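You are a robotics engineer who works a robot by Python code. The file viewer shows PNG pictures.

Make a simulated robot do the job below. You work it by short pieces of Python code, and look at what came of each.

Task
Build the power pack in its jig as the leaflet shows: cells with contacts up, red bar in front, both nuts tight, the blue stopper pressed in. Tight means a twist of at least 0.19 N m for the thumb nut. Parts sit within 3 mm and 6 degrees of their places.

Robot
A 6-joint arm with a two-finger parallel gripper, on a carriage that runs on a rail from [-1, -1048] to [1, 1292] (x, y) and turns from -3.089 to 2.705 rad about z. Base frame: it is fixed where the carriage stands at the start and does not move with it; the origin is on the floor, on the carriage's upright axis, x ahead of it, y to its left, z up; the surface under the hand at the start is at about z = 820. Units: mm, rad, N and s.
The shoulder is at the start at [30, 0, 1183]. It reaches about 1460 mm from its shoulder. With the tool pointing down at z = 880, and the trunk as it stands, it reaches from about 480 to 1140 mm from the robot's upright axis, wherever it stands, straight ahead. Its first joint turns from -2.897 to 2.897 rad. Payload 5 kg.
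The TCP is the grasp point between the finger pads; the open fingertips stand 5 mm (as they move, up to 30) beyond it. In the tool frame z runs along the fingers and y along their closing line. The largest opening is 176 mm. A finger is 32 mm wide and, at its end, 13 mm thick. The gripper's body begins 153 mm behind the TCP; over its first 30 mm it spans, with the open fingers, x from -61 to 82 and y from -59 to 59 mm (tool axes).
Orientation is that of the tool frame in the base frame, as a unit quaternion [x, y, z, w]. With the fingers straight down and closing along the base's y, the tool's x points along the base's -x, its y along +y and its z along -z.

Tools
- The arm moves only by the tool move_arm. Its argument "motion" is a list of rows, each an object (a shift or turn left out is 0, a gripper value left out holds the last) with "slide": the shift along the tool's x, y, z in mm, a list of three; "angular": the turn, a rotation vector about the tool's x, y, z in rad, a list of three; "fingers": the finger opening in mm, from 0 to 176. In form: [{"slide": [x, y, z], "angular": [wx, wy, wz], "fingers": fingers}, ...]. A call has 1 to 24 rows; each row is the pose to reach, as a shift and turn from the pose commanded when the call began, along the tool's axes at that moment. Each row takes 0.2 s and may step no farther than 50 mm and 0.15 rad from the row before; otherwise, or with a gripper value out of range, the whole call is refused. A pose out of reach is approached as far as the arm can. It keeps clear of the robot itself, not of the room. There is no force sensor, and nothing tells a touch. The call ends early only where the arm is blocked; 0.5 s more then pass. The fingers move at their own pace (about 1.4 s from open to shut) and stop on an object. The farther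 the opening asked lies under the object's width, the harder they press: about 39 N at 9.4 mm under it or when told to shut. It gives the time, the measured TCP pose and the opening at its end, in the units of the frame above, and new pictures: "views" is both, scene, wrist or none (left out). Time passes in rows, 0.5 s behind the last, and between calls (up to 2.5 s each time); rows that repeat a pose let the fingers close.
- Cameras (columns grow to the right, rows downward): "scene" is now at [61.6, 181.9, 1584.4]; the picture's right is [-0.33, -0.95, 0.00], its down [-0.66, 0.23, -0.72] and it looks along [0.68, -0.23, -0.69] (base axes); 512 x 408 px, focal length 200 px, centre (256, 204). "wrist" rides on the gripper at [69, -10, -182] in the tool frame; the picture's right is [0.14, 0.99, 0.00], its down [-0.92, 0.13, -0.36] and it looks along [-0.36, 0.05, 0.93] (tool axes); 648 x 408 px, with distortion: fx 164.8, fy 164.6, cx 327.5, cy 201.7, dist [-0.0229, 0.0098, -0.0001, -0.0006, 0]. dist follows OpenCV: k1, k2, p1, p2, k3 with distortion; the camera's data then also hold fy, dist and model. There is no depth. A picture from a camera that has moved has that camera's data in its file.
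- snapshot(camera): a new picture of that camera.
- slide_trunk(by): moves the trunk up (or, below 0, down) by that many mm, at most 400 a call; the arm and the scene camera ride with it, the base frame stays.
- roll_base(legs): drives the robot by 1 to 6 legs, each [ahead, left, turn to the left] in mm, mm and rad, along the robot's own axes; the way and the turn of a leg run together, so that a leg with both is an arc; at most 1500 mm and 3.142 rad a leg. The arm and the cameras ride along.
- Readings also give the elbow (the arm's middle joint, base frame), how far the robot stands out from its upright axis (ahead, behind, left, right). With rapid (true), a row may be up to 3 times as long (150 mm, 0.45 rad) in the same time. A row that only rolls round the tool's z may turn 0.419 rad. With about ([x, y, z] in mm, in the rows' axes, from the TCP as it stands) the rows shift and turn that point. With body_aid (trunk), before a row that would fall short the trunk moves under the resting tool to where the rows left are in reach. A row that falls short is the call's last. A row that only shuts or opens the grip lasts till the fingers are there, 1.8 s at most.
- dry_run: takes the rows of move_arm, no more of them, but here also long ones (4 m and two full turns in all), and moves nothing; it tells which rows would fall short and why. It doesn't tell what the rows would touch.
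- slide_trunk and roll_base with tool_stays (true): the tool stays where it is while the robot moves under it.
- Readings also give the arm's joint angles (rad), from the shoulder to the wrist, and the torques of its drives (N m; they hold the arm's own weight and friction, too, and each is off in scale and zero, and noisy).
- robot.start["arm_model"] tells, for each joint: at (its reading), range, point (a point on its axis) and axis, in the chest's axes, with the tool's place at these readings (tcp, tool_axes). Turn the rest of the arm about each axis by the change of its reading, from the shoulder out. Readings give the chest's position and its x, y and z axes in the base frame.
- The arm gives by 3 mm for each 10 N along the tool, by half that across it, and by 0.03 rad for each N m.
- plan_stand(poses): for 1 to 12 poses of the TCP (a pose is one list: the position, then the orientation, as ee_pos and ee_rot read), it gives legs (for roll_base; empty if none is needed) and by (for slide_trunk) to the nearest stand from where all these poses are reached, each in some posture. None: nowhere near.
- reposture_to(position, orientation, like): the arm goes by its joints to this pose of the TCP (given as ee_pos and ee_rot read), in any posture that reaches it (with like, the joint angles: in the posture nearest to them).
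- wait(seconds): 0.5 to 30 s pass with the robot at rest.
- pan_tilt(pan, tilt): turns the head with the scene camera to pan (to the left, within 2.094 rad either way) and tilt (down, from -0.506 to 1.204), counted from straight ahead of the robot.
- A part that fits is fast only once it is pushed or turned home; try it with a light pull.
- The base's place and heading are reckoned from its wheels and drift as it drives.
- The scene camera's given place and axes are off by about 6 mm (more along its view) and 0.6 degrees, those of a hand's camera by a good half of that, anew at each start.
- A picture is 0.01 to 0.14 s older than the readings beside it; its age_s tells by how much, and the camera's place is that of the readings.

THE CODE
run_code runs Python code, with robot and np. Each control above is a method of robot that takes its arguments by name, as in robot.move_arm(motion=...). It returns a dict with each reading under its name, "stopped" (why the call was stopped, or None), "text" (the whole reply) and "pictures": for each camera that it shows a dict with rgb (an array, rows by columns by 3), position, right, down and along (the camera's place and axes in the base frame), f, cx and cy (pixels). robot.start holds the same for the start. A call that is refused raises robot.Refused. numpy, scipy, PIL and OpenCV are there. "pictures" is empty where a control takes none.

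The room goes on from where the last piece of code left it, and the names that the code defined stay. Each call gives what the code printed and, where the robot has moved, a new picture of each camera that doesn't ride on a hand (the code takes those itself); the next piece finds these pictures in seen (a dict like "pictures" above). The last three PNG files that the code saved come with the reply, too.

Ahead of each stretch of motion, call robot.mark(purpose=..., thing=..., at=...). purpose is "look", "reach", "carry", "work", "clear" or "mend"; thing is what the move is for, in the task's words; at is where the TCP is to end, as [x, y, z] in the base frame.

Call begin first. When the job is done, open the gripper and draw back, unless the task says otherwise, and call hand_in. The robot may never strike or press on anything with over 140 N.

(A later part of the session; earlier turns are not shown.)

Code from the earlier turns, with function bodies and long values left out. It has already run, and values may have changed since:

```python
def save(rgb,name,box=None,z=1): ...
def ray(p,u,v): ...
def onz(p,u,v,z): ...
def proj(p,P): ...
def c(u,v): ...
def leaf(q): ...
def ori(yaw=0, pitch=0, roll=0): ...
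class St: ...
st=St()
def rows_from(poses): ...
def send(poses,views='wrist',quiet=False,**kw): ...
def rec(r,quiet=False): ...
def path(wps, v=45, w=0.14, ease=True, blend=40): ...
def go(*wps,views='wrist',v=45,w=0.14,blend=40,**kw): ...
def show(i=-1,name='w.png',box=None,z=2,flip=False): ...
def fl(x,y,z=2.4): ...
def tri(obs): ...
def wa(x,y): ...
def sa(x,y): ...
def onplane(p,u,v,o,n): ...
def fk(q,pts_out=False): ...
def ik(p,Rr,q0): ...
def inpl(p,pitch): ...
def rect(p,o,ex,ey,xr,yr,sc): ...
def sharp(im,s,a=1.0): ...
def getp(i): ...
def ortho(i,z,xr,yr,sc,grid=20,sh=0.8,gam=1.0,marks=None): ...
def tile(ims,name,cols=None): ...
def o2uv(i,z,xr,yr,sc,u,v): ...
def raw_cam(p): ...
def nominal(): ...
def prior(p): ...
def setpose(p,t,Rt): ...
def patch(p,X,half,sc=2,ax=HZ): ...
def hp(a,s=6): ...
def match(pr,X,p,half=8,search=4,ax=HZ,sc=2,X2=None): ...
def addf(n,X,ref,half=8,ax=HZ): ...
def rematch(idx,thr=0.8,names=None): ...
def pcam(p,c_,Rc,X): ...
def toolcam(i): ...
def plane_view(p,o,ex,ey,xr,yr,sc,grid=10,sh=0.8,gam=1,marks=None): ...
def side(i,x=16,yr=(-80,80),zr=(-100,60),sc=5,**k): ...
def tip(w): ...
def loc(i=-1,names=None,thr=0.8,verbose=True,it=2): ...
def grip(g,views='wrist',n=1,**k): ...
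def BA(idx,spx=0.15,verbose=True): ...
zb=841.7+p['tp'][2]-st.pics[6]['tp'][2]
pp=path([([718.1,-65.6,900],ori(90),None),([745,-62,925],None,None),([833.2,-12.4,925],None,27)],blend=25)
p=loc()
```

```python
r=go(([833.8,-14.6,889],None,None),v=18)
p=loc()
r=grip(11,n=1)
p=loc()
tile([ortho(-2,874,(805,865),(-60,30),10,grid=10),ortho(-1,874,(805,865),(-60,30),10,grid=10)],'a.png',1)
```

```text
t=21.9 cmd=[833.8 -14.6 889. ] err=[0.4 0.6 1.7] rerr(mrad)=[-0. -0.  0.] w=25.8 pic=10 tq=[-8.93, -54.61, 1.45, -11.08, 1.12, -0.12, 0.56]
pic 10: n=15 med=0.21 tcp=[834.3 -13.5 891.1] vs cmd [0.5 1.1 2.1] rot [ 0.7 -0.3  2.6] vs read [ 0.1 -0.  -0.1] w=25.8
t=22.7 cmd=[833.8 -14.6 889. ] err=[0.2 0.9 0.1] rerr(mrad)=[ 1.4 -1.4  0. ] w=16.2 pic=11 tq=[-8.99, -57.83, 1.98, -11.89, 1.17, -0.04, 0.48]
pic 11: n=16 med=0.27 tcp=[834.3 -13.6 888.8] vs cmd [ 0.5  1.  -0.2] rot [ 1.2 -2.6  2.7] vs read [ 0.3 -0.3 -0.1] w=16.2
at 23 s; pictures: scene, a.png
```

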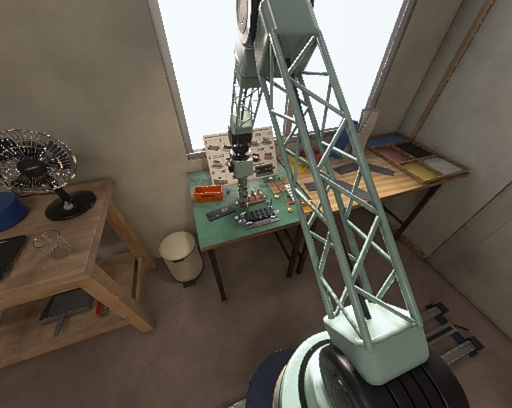

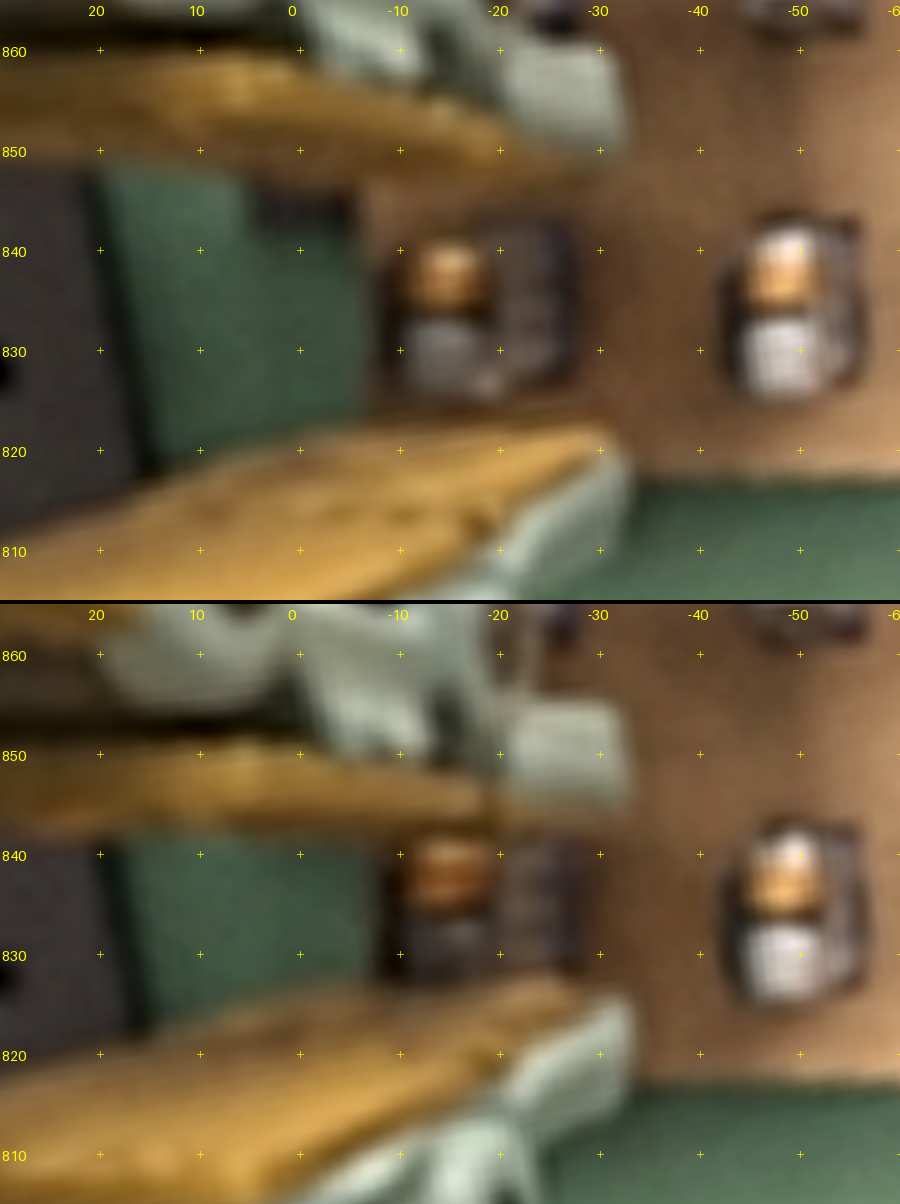

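```python
def go(*wps,views='wrist',v=45,w=0.14,blend=40,hold=0,**kw):
    pp=path(list(wps),v,w,blend=blend); pp+= [pp[-1]]*hold
    return send(pp,views,**kw)
robot.mark(purpose='carry',thing='cell',at=[706.3,-27.5,900])
r=go(([833.8,-14.6,931],None,None),([780,-27.5,933],None,None),([706.3,-27.5,931],None,None),([706.3,-27.5,922],None,None),blend=14,v=36,hold=2)
p=loc()
tile([ortho(-1,849.6,(685,750),(-115,20),10,grid=10,gam=.6),side(-1,4.5,(-30,30),(-10,100),6,gam=.7)],'a.png',1)
```

```text
t=24.6 cmd=[706.3 -27.5 922. ] err=[ 0.3  0.  -0.1] rerr(mrad)=[-0. -0.  0.] w=16.2 pic=12 tq=[-9.62, -51.0, 1.69, -9.69, 1.14, 0.17, 0.67]
pic 12: n=24 med=0.16 tcp=[706.5 -28.4 921.8] vs cmd [ 0.2 -0.9 -0.2] rot [ 0.5 -1.1  1.9] vs read [-0.8 -0.1  0. ] w=16.2
at 25 s; pictures: scene, a.png
```

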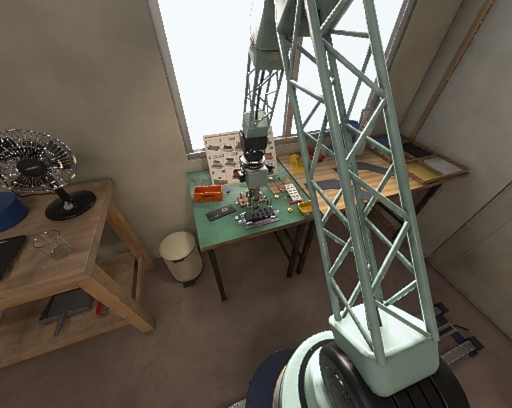

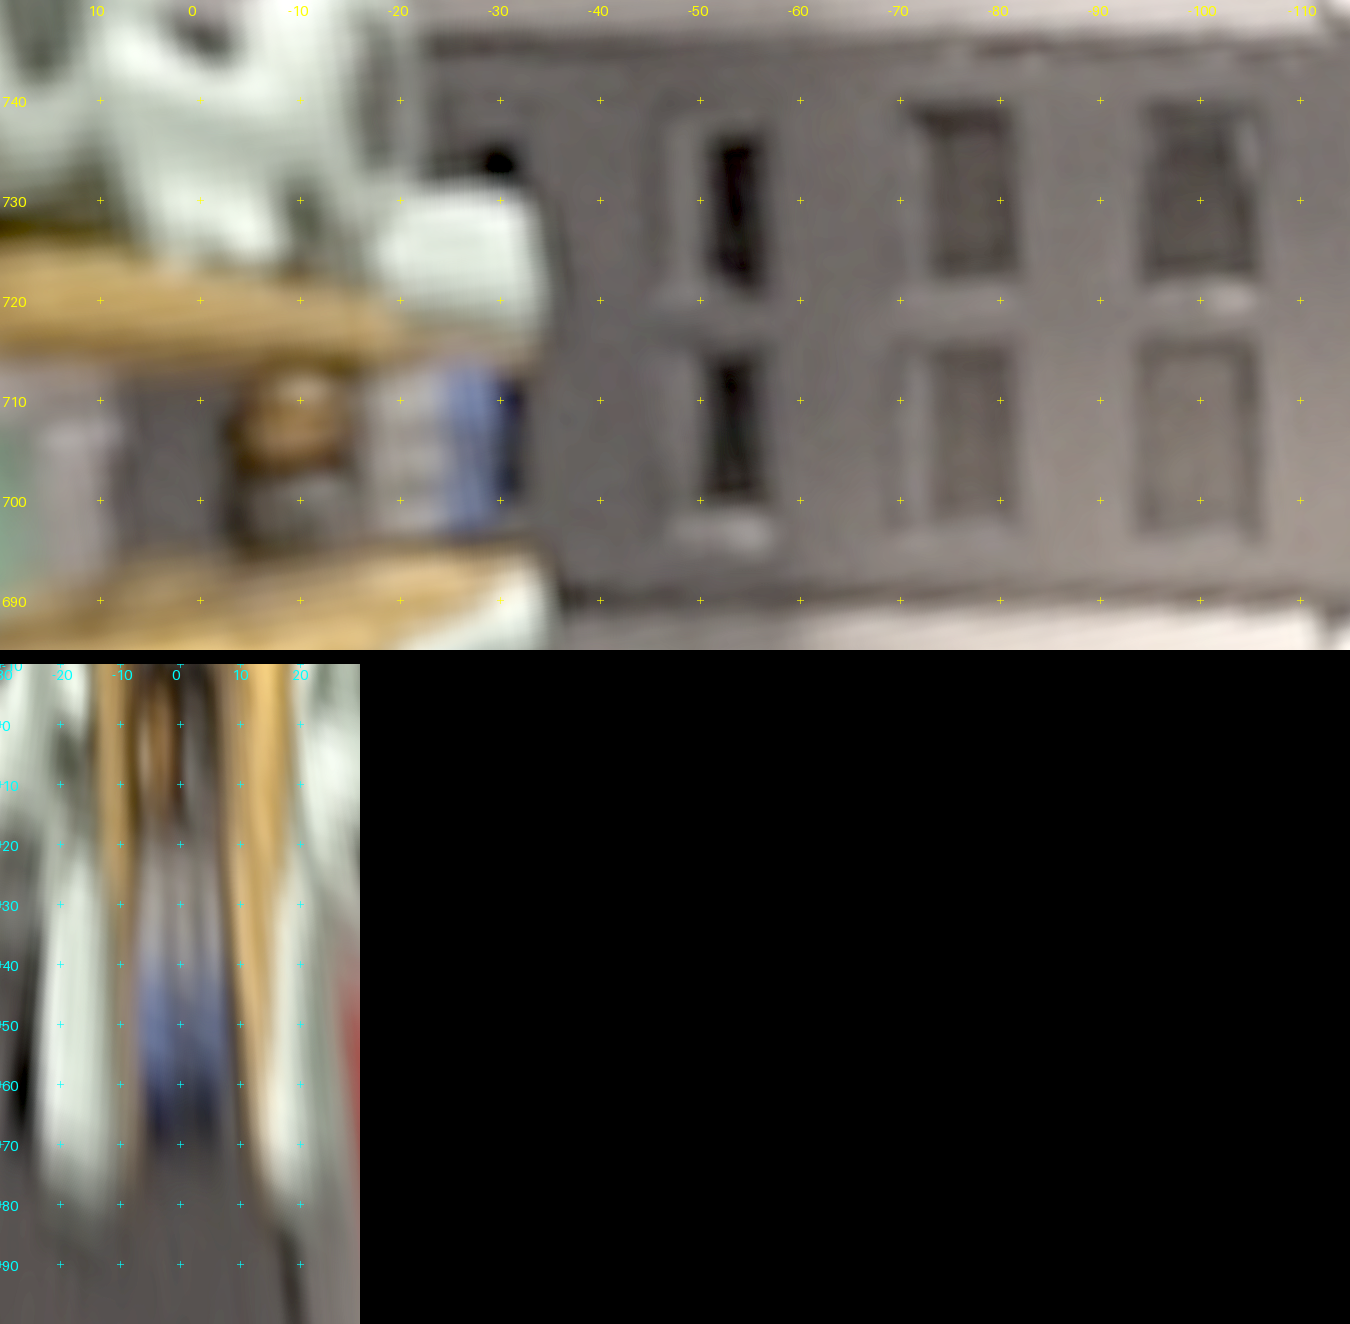

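```python
r=go(([706.2,-25.9,917],None,None),([706.2,-25.9,901],None,None),v=8,hold=1)
p=loc()
tile([ortho(-1,849.6,(685,750),(-115,20),10,grid=10,gam=.6),side(-1,4.5,(-30,30),(-10,100),6,gam=.7)],'a.png',1)
```

```text
t=26.0 cmd=[706.2 -25.9 901. ] err=[ 0.9 -1.1  5.9] rerr(mrad)=[-1.4 -4.2  2.8] w=16.2 pic=13 tq=[-11.77, -39.31, 1.42, -5.43, 1.5, 0.14, 0.51]
pic 13: n=20 med=0.20 tcp=[707.  -26.1 907.8] vs cmd [ 0.8 -0.2  6.8] rot [-1.6 -3.6  2.3] vs read [-0.9  0.5  0. ] w=16.2
at 26 s; pictures: scene, a.png
```

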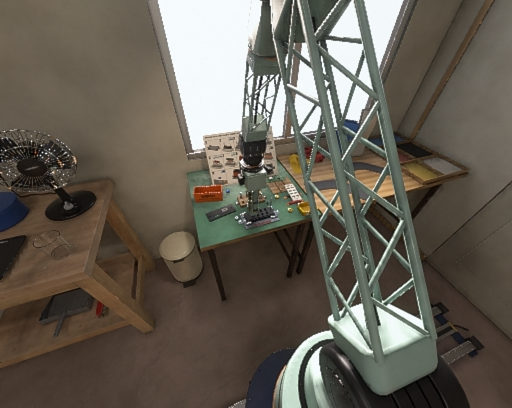

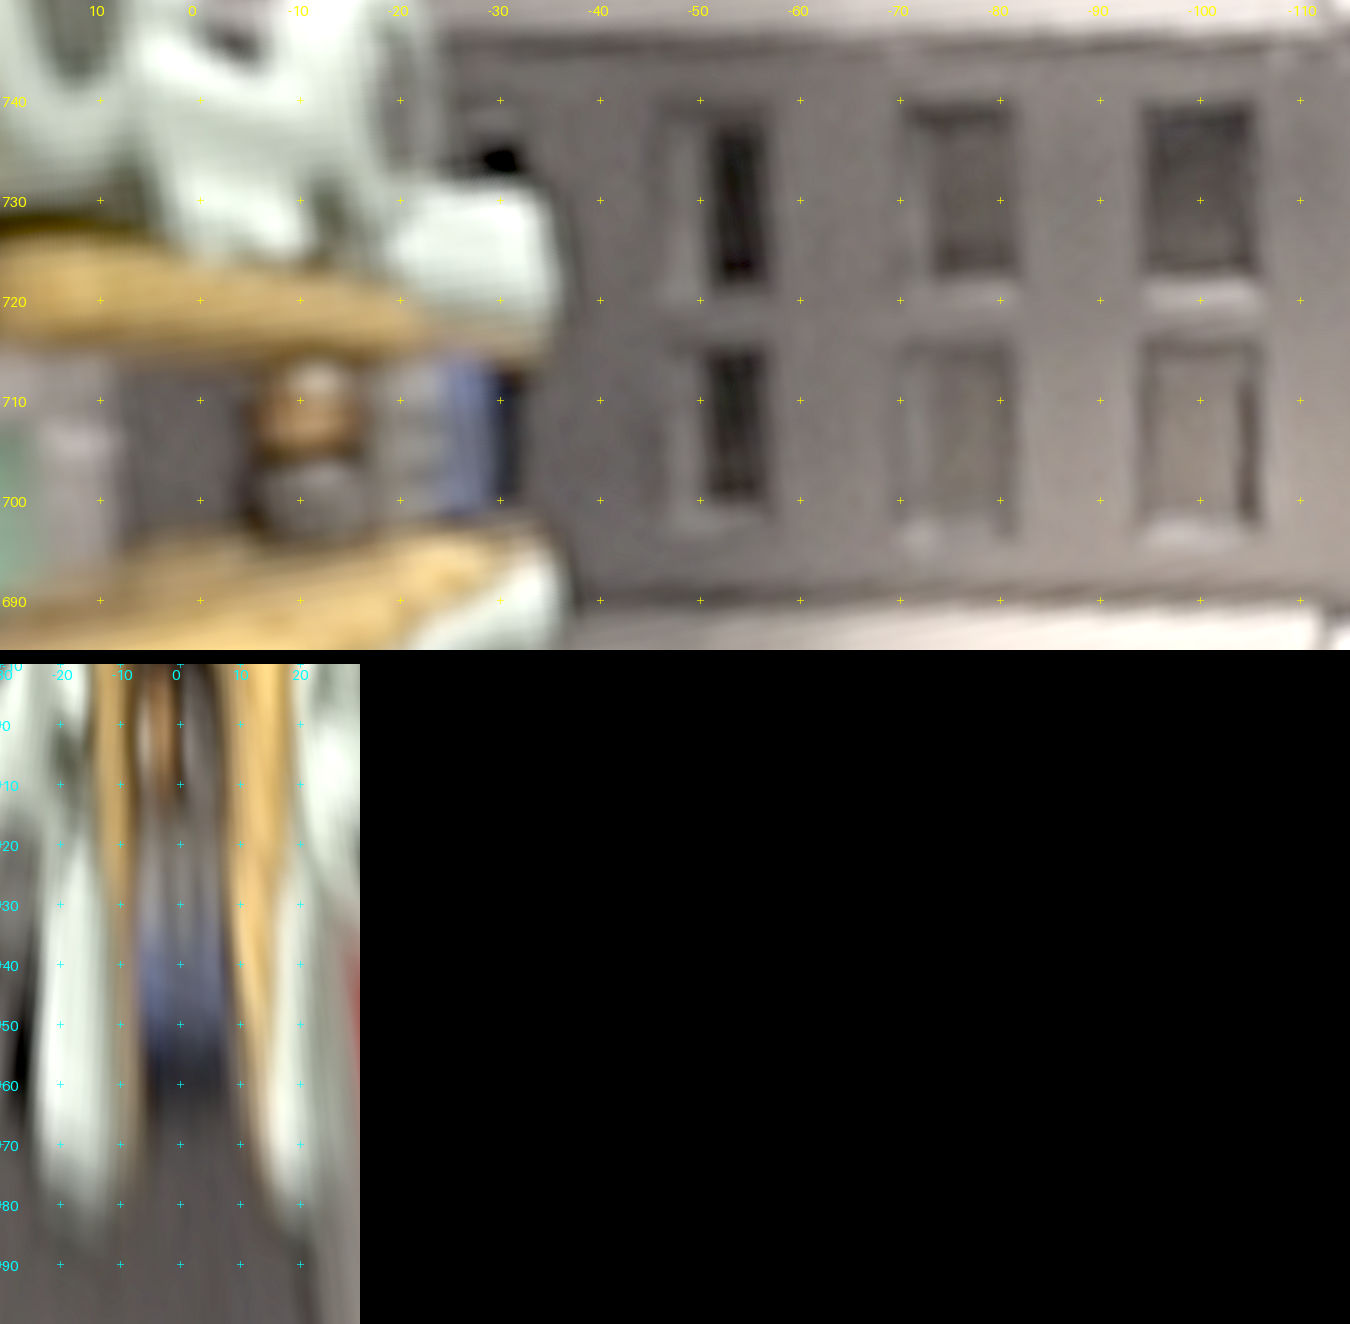

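```python
def tv(i,z,xr=(-25,25),yr=(-25,25),sc=12,**k): return plane_view(toolcam(i),[0,0,z],[0,1,0],[1,0,0],yr,xr,sc,grid=5,**k)
tile([tv(i,60,(-35,20),(-20,20),12,gam=.6) for i in (11,12,13)],'a.png')
tile([ortho(i,840,(815,890),(-130,5),8,grid=10,gam=.8) for i in (9,12)],'b.png',1)
r=robot.snapshot(camera='scene'); save(r['pictures']['scene']['rgb'],'s.png',(235,185,285,230),16)
```

```text
at 26 s; pictures: a.png, b.png, s.png
```

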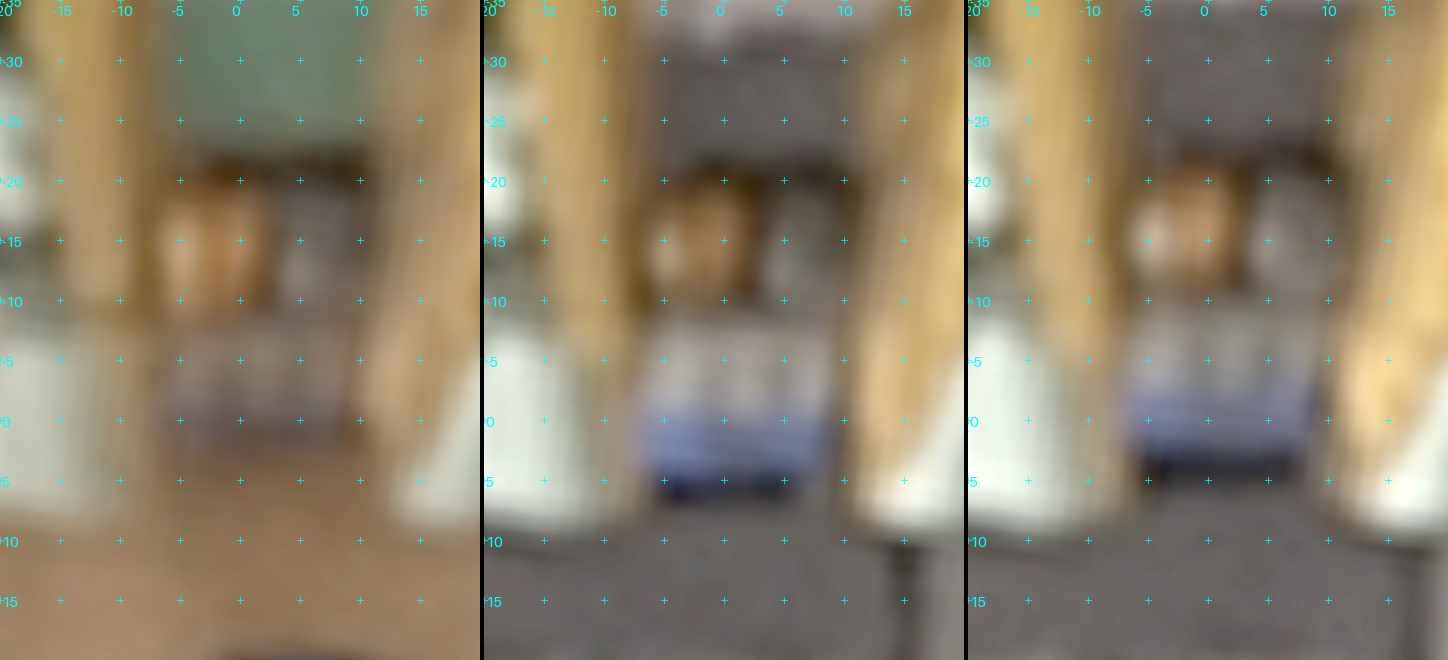

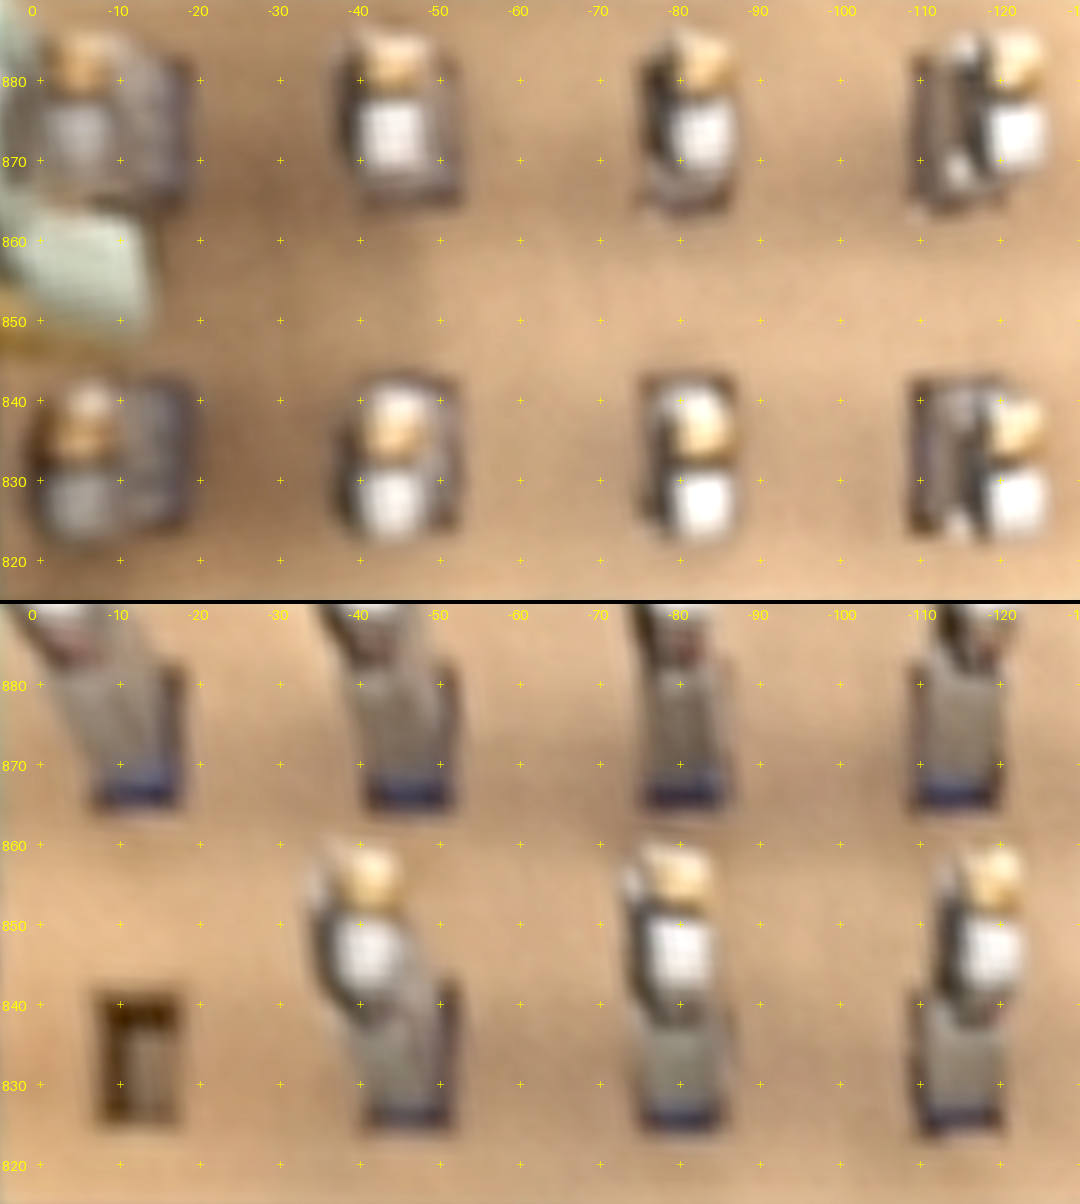

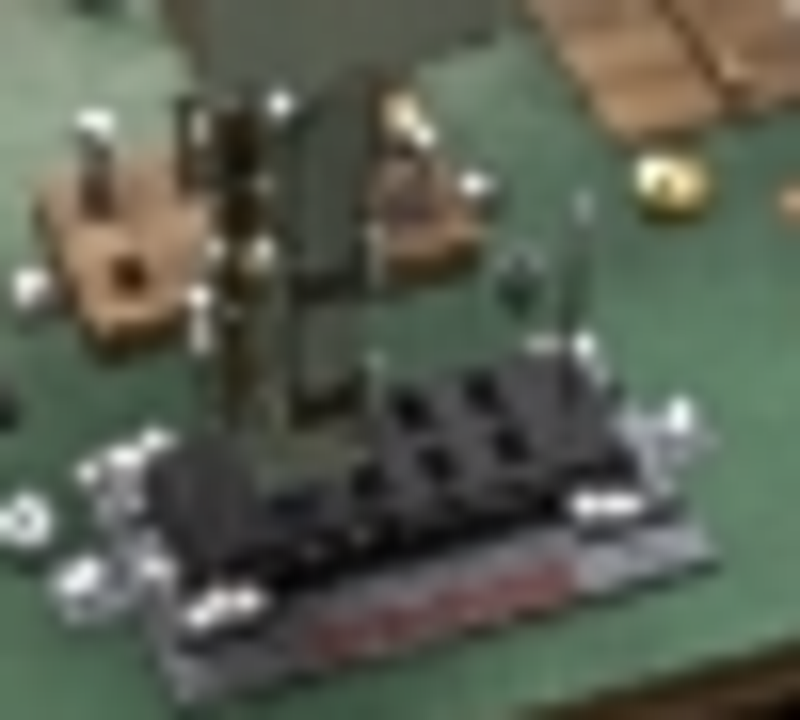

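```python
robot.mark(purpose='mend',thing='cell',at=[706.2,-29.2,900])
r=go(([706.0,-25.9,912],None,None),([706.0,-30.0,912],None,None),v=7,blend=2,hold=2)
p=loc()
zb=849.5+p['tp'][2]-907.8
tile([ortho(-1,849.5,(690,745),(-90,0),14,grid=5,gam=.6),ortho(-1,zb,(690,745),(-90,0),14,grid=5,gam=.6)],'a.png',1)
tile([tv(i,60,(-35,20),(-20,20),12,gam=.6) for i in (12,13,14)],'b.png')
```

```text
t=27.3 cmd=[706. -30. 912.] err=[-0.3 -0.4  0.2] rerr(mrad)=[ 2.8 -2.8  2.8] w=16.2 pic=14 tq=[-9.21, -51.23, 0.68, -9.32, 1.2, 0.34, 0.47]
pic 14: n=22 med=0.22 tcp=[706.6 -30.  912.3] vs cmd [0.6 0.  0.3] rot [ 1.6 -1.4  2.2] vs read [1.  0.5 0.2] w=16.2
at 27 s; pictures: scene, a.png, b.png
```

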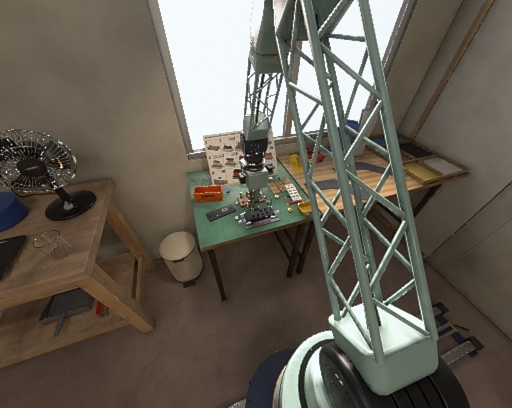

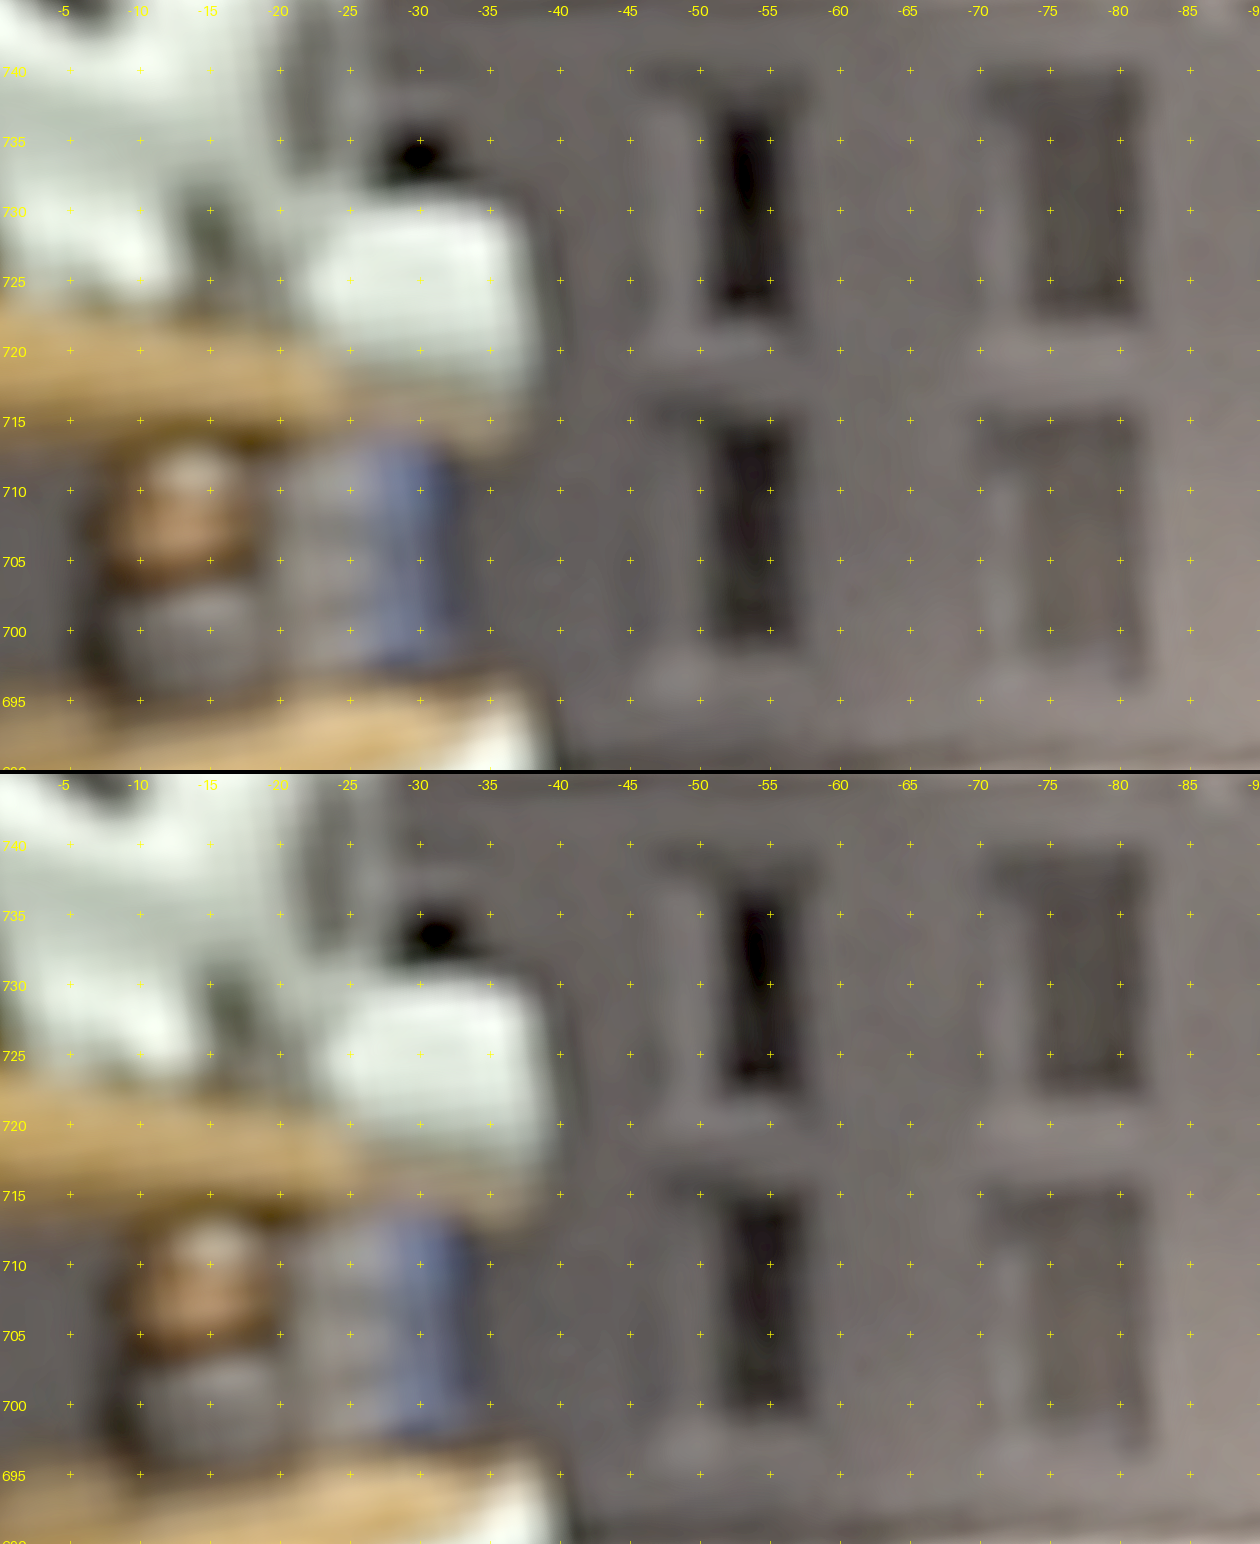

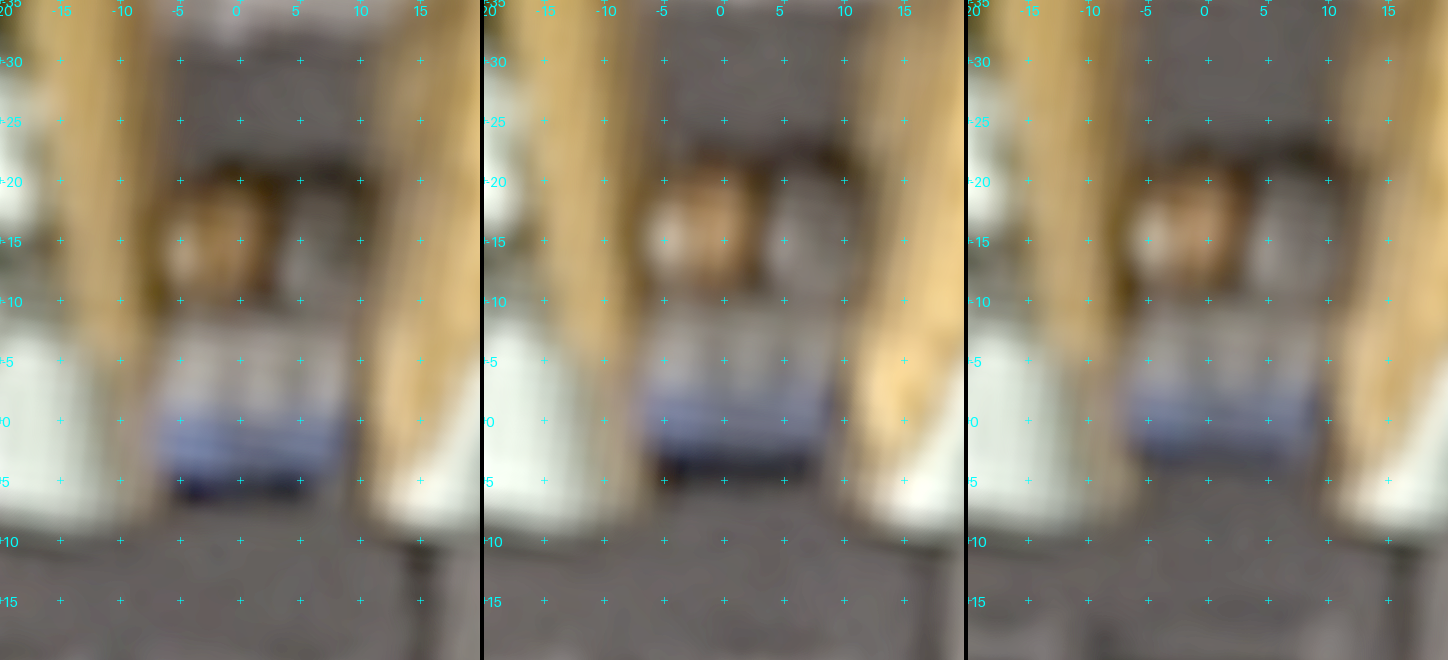

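```python
r=send([(np.array(x),st.R,None) for x in [(706.3,-29.2,911.7),(706.6,-28.5,911),(706.6,-28.5,909),(706.6,-28.5,906),(706.6,-28.5,903),(706.6,-28.5,901),(706.6,-28.5,901)]])
p=loc()
tile([tv(i,60,(-35,20),(-20,20),12,gam=.6) for i in (13,14,15)],'b.png')
```

```text
t=28.9 cmd=[706.6 -28.5 901. ] err=[ 0.  -1.2  0.9] rerr(mrad)=[ 2.8 -0.   2.8] w=16.2 pic=15 tq=[-10.0, -50.94, 1.58, -9.37, 1.09, 0.3, 0.76]
pic 15: n=18 med=0.19 tcp=[707.4 -28.9 901.5] vs cmd [ 0.8 -0.4  0.5] rot [ 2.3 -1.   2.4] vs read [ 0.2  0.4 -0.2] w=16.2
at 29 s; pictures: scene, b.png
```

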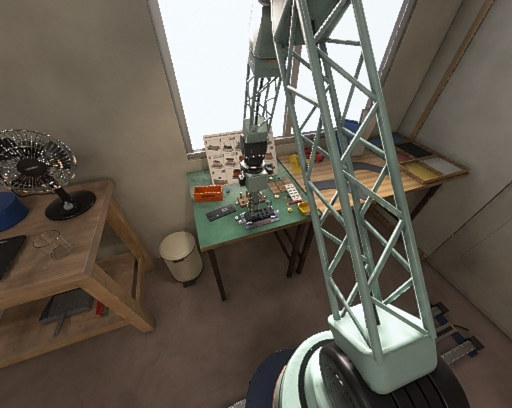

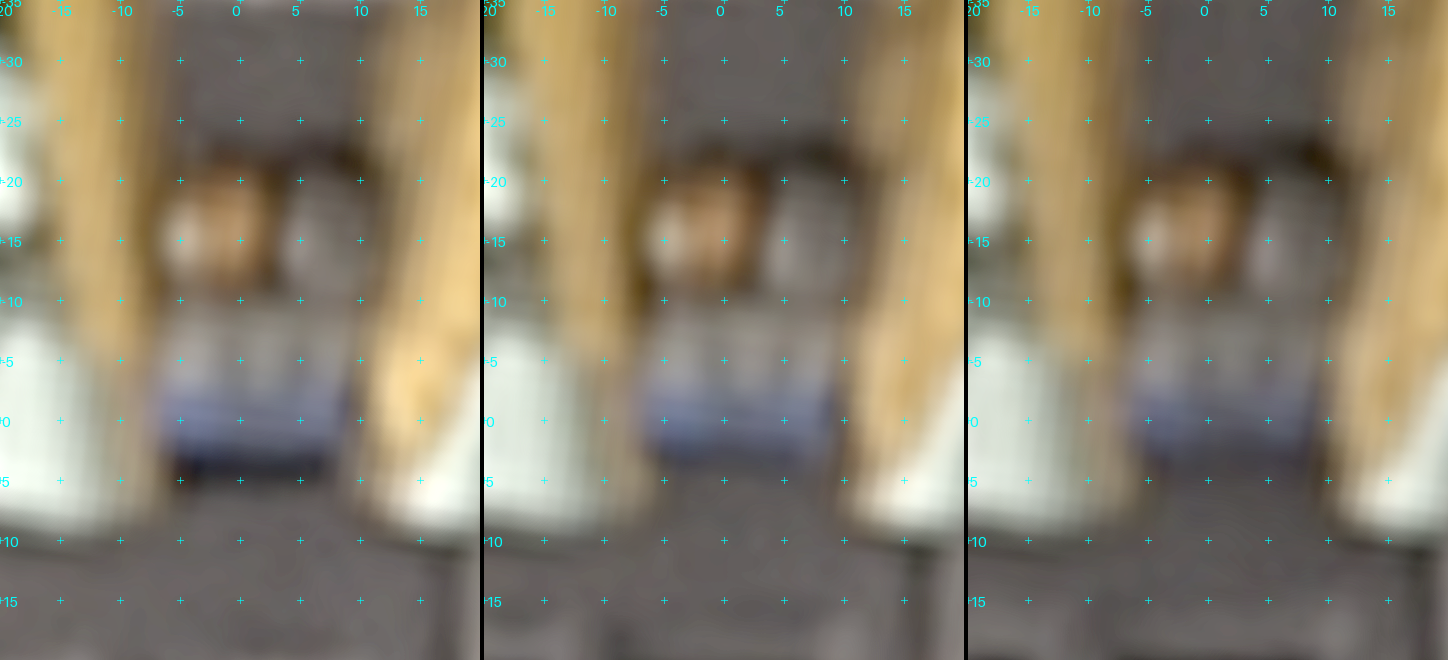

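```python
robot.mark(purpose='carry',thing='cell',at=[706.4,-28.5,892])
r=send([(np.array([706.3,-28.5,z]),st.R,None) for z in (898,895,893,892,892)])
p=loc()
tile([tv(i,60,(-35,20),(-20,20),12,gam=.6) for i in (14,15,16)],'b.png')
```

```text
t=30.2 cmd=[706.3 -28.5 892. ] err=[ 0.3  0.4 -0.4] rerr(mrad)=[ 1.4 -1.4  2.8] w=16.2 pic=16 tq=[-9.36, -51.71, 2.37, -8.61, 1.28, 0.19, 0.46]
pic 16: n=15 med=0.16 tcp=[706.8 -27.8 891.5] vs cmd [ 0.5  0.7 -0.5] rot [ 1.3 -1.8  2. ] vs read [ 0.1  0.3 -0.1] w=16.2
at 30 s; pictures: scene, b.png
```

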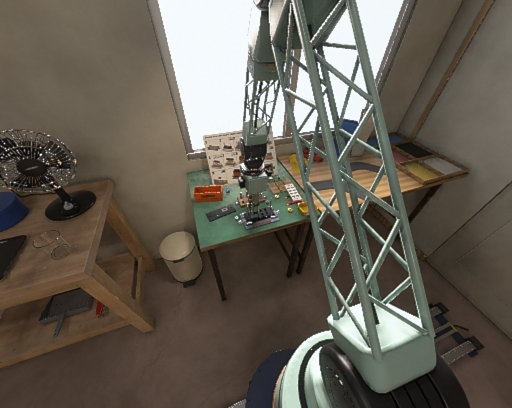

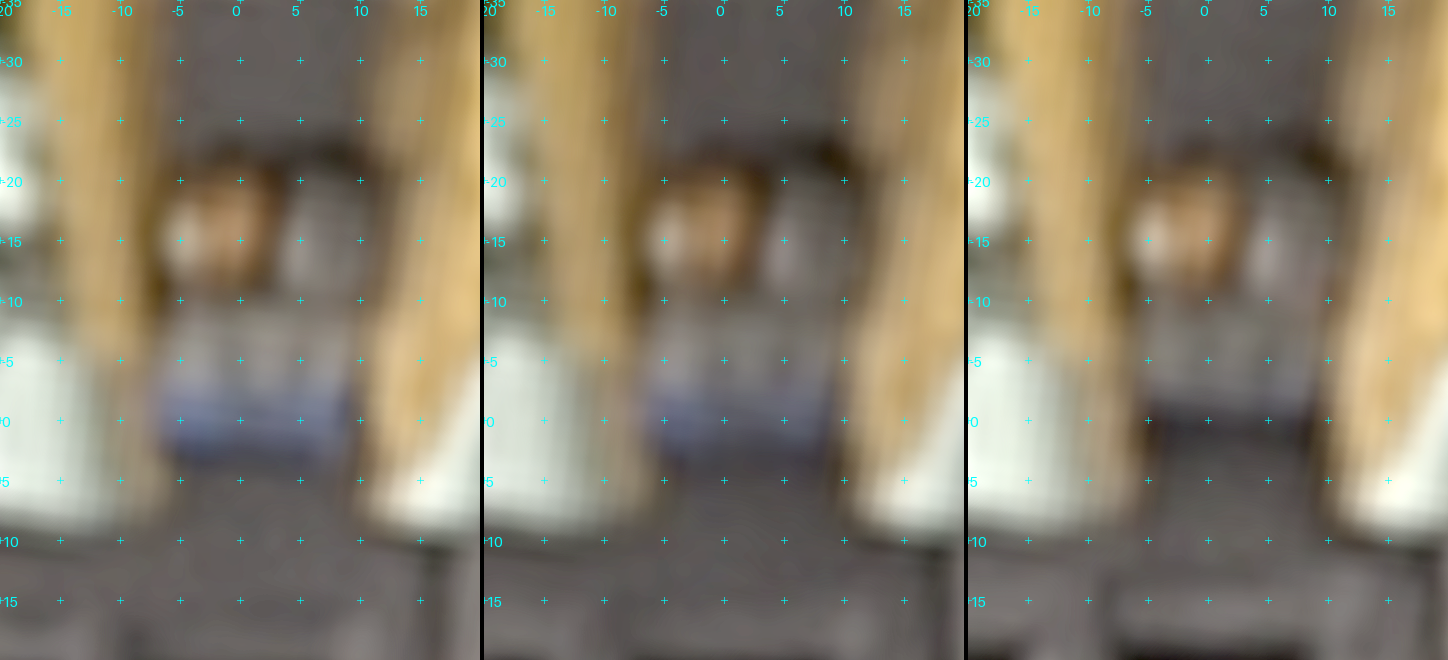

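```python
r=send([(np.array([706.3,-28.5,z]),st.R,None) for z in (890,888,887.5,887.5)])
p=loc()
```

```text
t=31.1 cmd=[706.3 -28.5 887.5] err=[ 0.  -0.2  1.2] rerr(mrad)=[ 2.8 -2.8  2.8] w=16.2 pic=17 tq=[-8.09, -49.8, 1.23, -8.52, 1.28, 0.19, 0.49]
pic 17: n=16 med=0.24 tcp=[706.8 -28.2 888.5] vs cmd [0.5 0.3 1. ] rot [ 2.6 -2.1  2.6] vs read [-0.1  0.8 -0.5] w=16.2
at 31 s; pictures: scene
```

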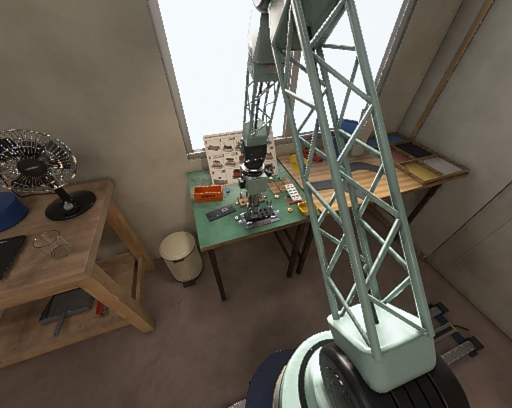

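```python
robot.mark(purpose='clear',thing='cell',at=[706.3,-28.5,920])
r=grip(25,views='none',quiet=True)
robot.mark(purpose='reach',thing='cell',at=[833,-46.4,889])
r=go(([706.3,-28.5,922],None,None),([760,-36,922],None,None),([832.8,-46.9,920],None,None),([832.8,-46.9,889],None,None),blend=12,v=38,hold=1)
p=loc()
tile([ortho(-1,877,(690,745),(-90,0),10,grid=5),ortho(-1,874,(810,860),(-90,0),10,grid=5)],'a.png',1)
```

```text
t=33.8 cmd=[832.8 -46.9 889. ] err=[ 1.3  0.6 -0.2] rerr(mrad)=[1.4 1.4 2.8] w=24.4 pic=18 tq=[-9.1, -59.89, 2.31, -12.66, 1.16, 0.12, 0.57]
pic 18: n=18 med=0.26 tcp=[833.6 -46.3 889. ] vs cmd [ 0.8  0.6 -0. ] rot [ 1.8 -0.1  2.7] vs read [-0.3  0.8 -0.2] w=24.4
at 34 s; pictures: scene, a.png
```

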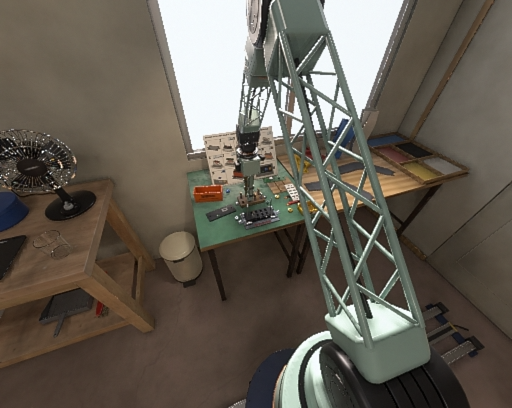

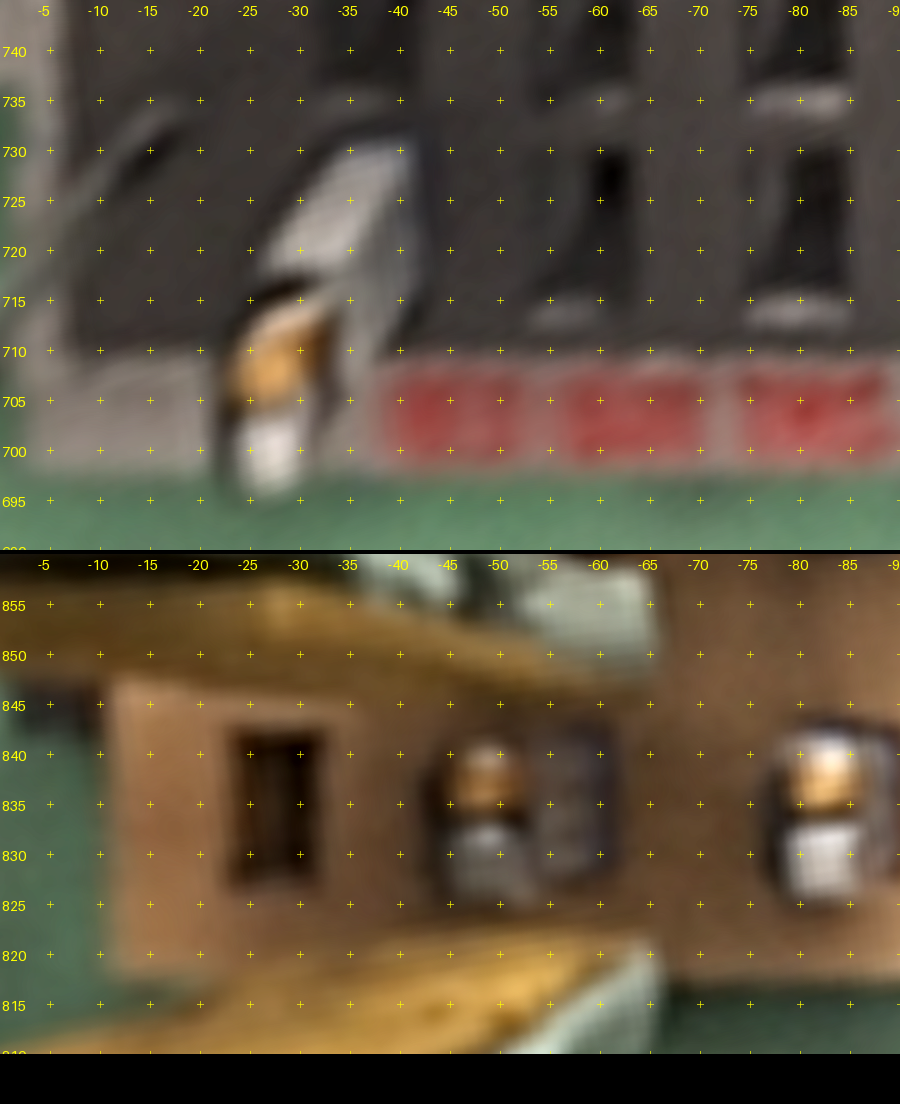

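```python
r=grip(11,views='none',quiet=True); print(r['width'])
robot.mark(purpose='carry',thing='cell',at=[706.6,-51.8,895])
r=go(([832.8,-46.9,931],None,None),([780,-52.0,933],None,None),([706.6,-52.0,931],None,None),([706.6,-52.0,920],None,None),blend=14,v=36,hold=2)
p=loc()
tile([ortho(-1,849.5,(690,745),(-110,-10),14,grid=5,gam=.6),ortho(-1,882,(690,745),(-110,-10),14,grid=5,gam=.6)],'a.png',1)
tile([tv(i,60,(-35,20),(-20,20),12,gam=.6) for i in (12,14,-1)],'b.png')
```

```text
16.4
t=36.5 cmd=[706.6 -52.  920. ] err=[ 0.1  2.1 -1.6] rerr(mrad)=[ 2.8 -0.   2.8] w=16.4 pic=19 tq=[-8.65, -50.73, 2.45, -9.91, 1.33, 0.18, 0.56]
pic 19: n=23 med=0.22 tcp=[707.2 -50.  919.6] vs cmd [ 0.6  2.  -0.4] rot [ 0.3 -0.3  2.4] vs read [-0.3 -0.2  0.5] w=16.4
at 37 s; pictures: scene, a.png, b.png
```

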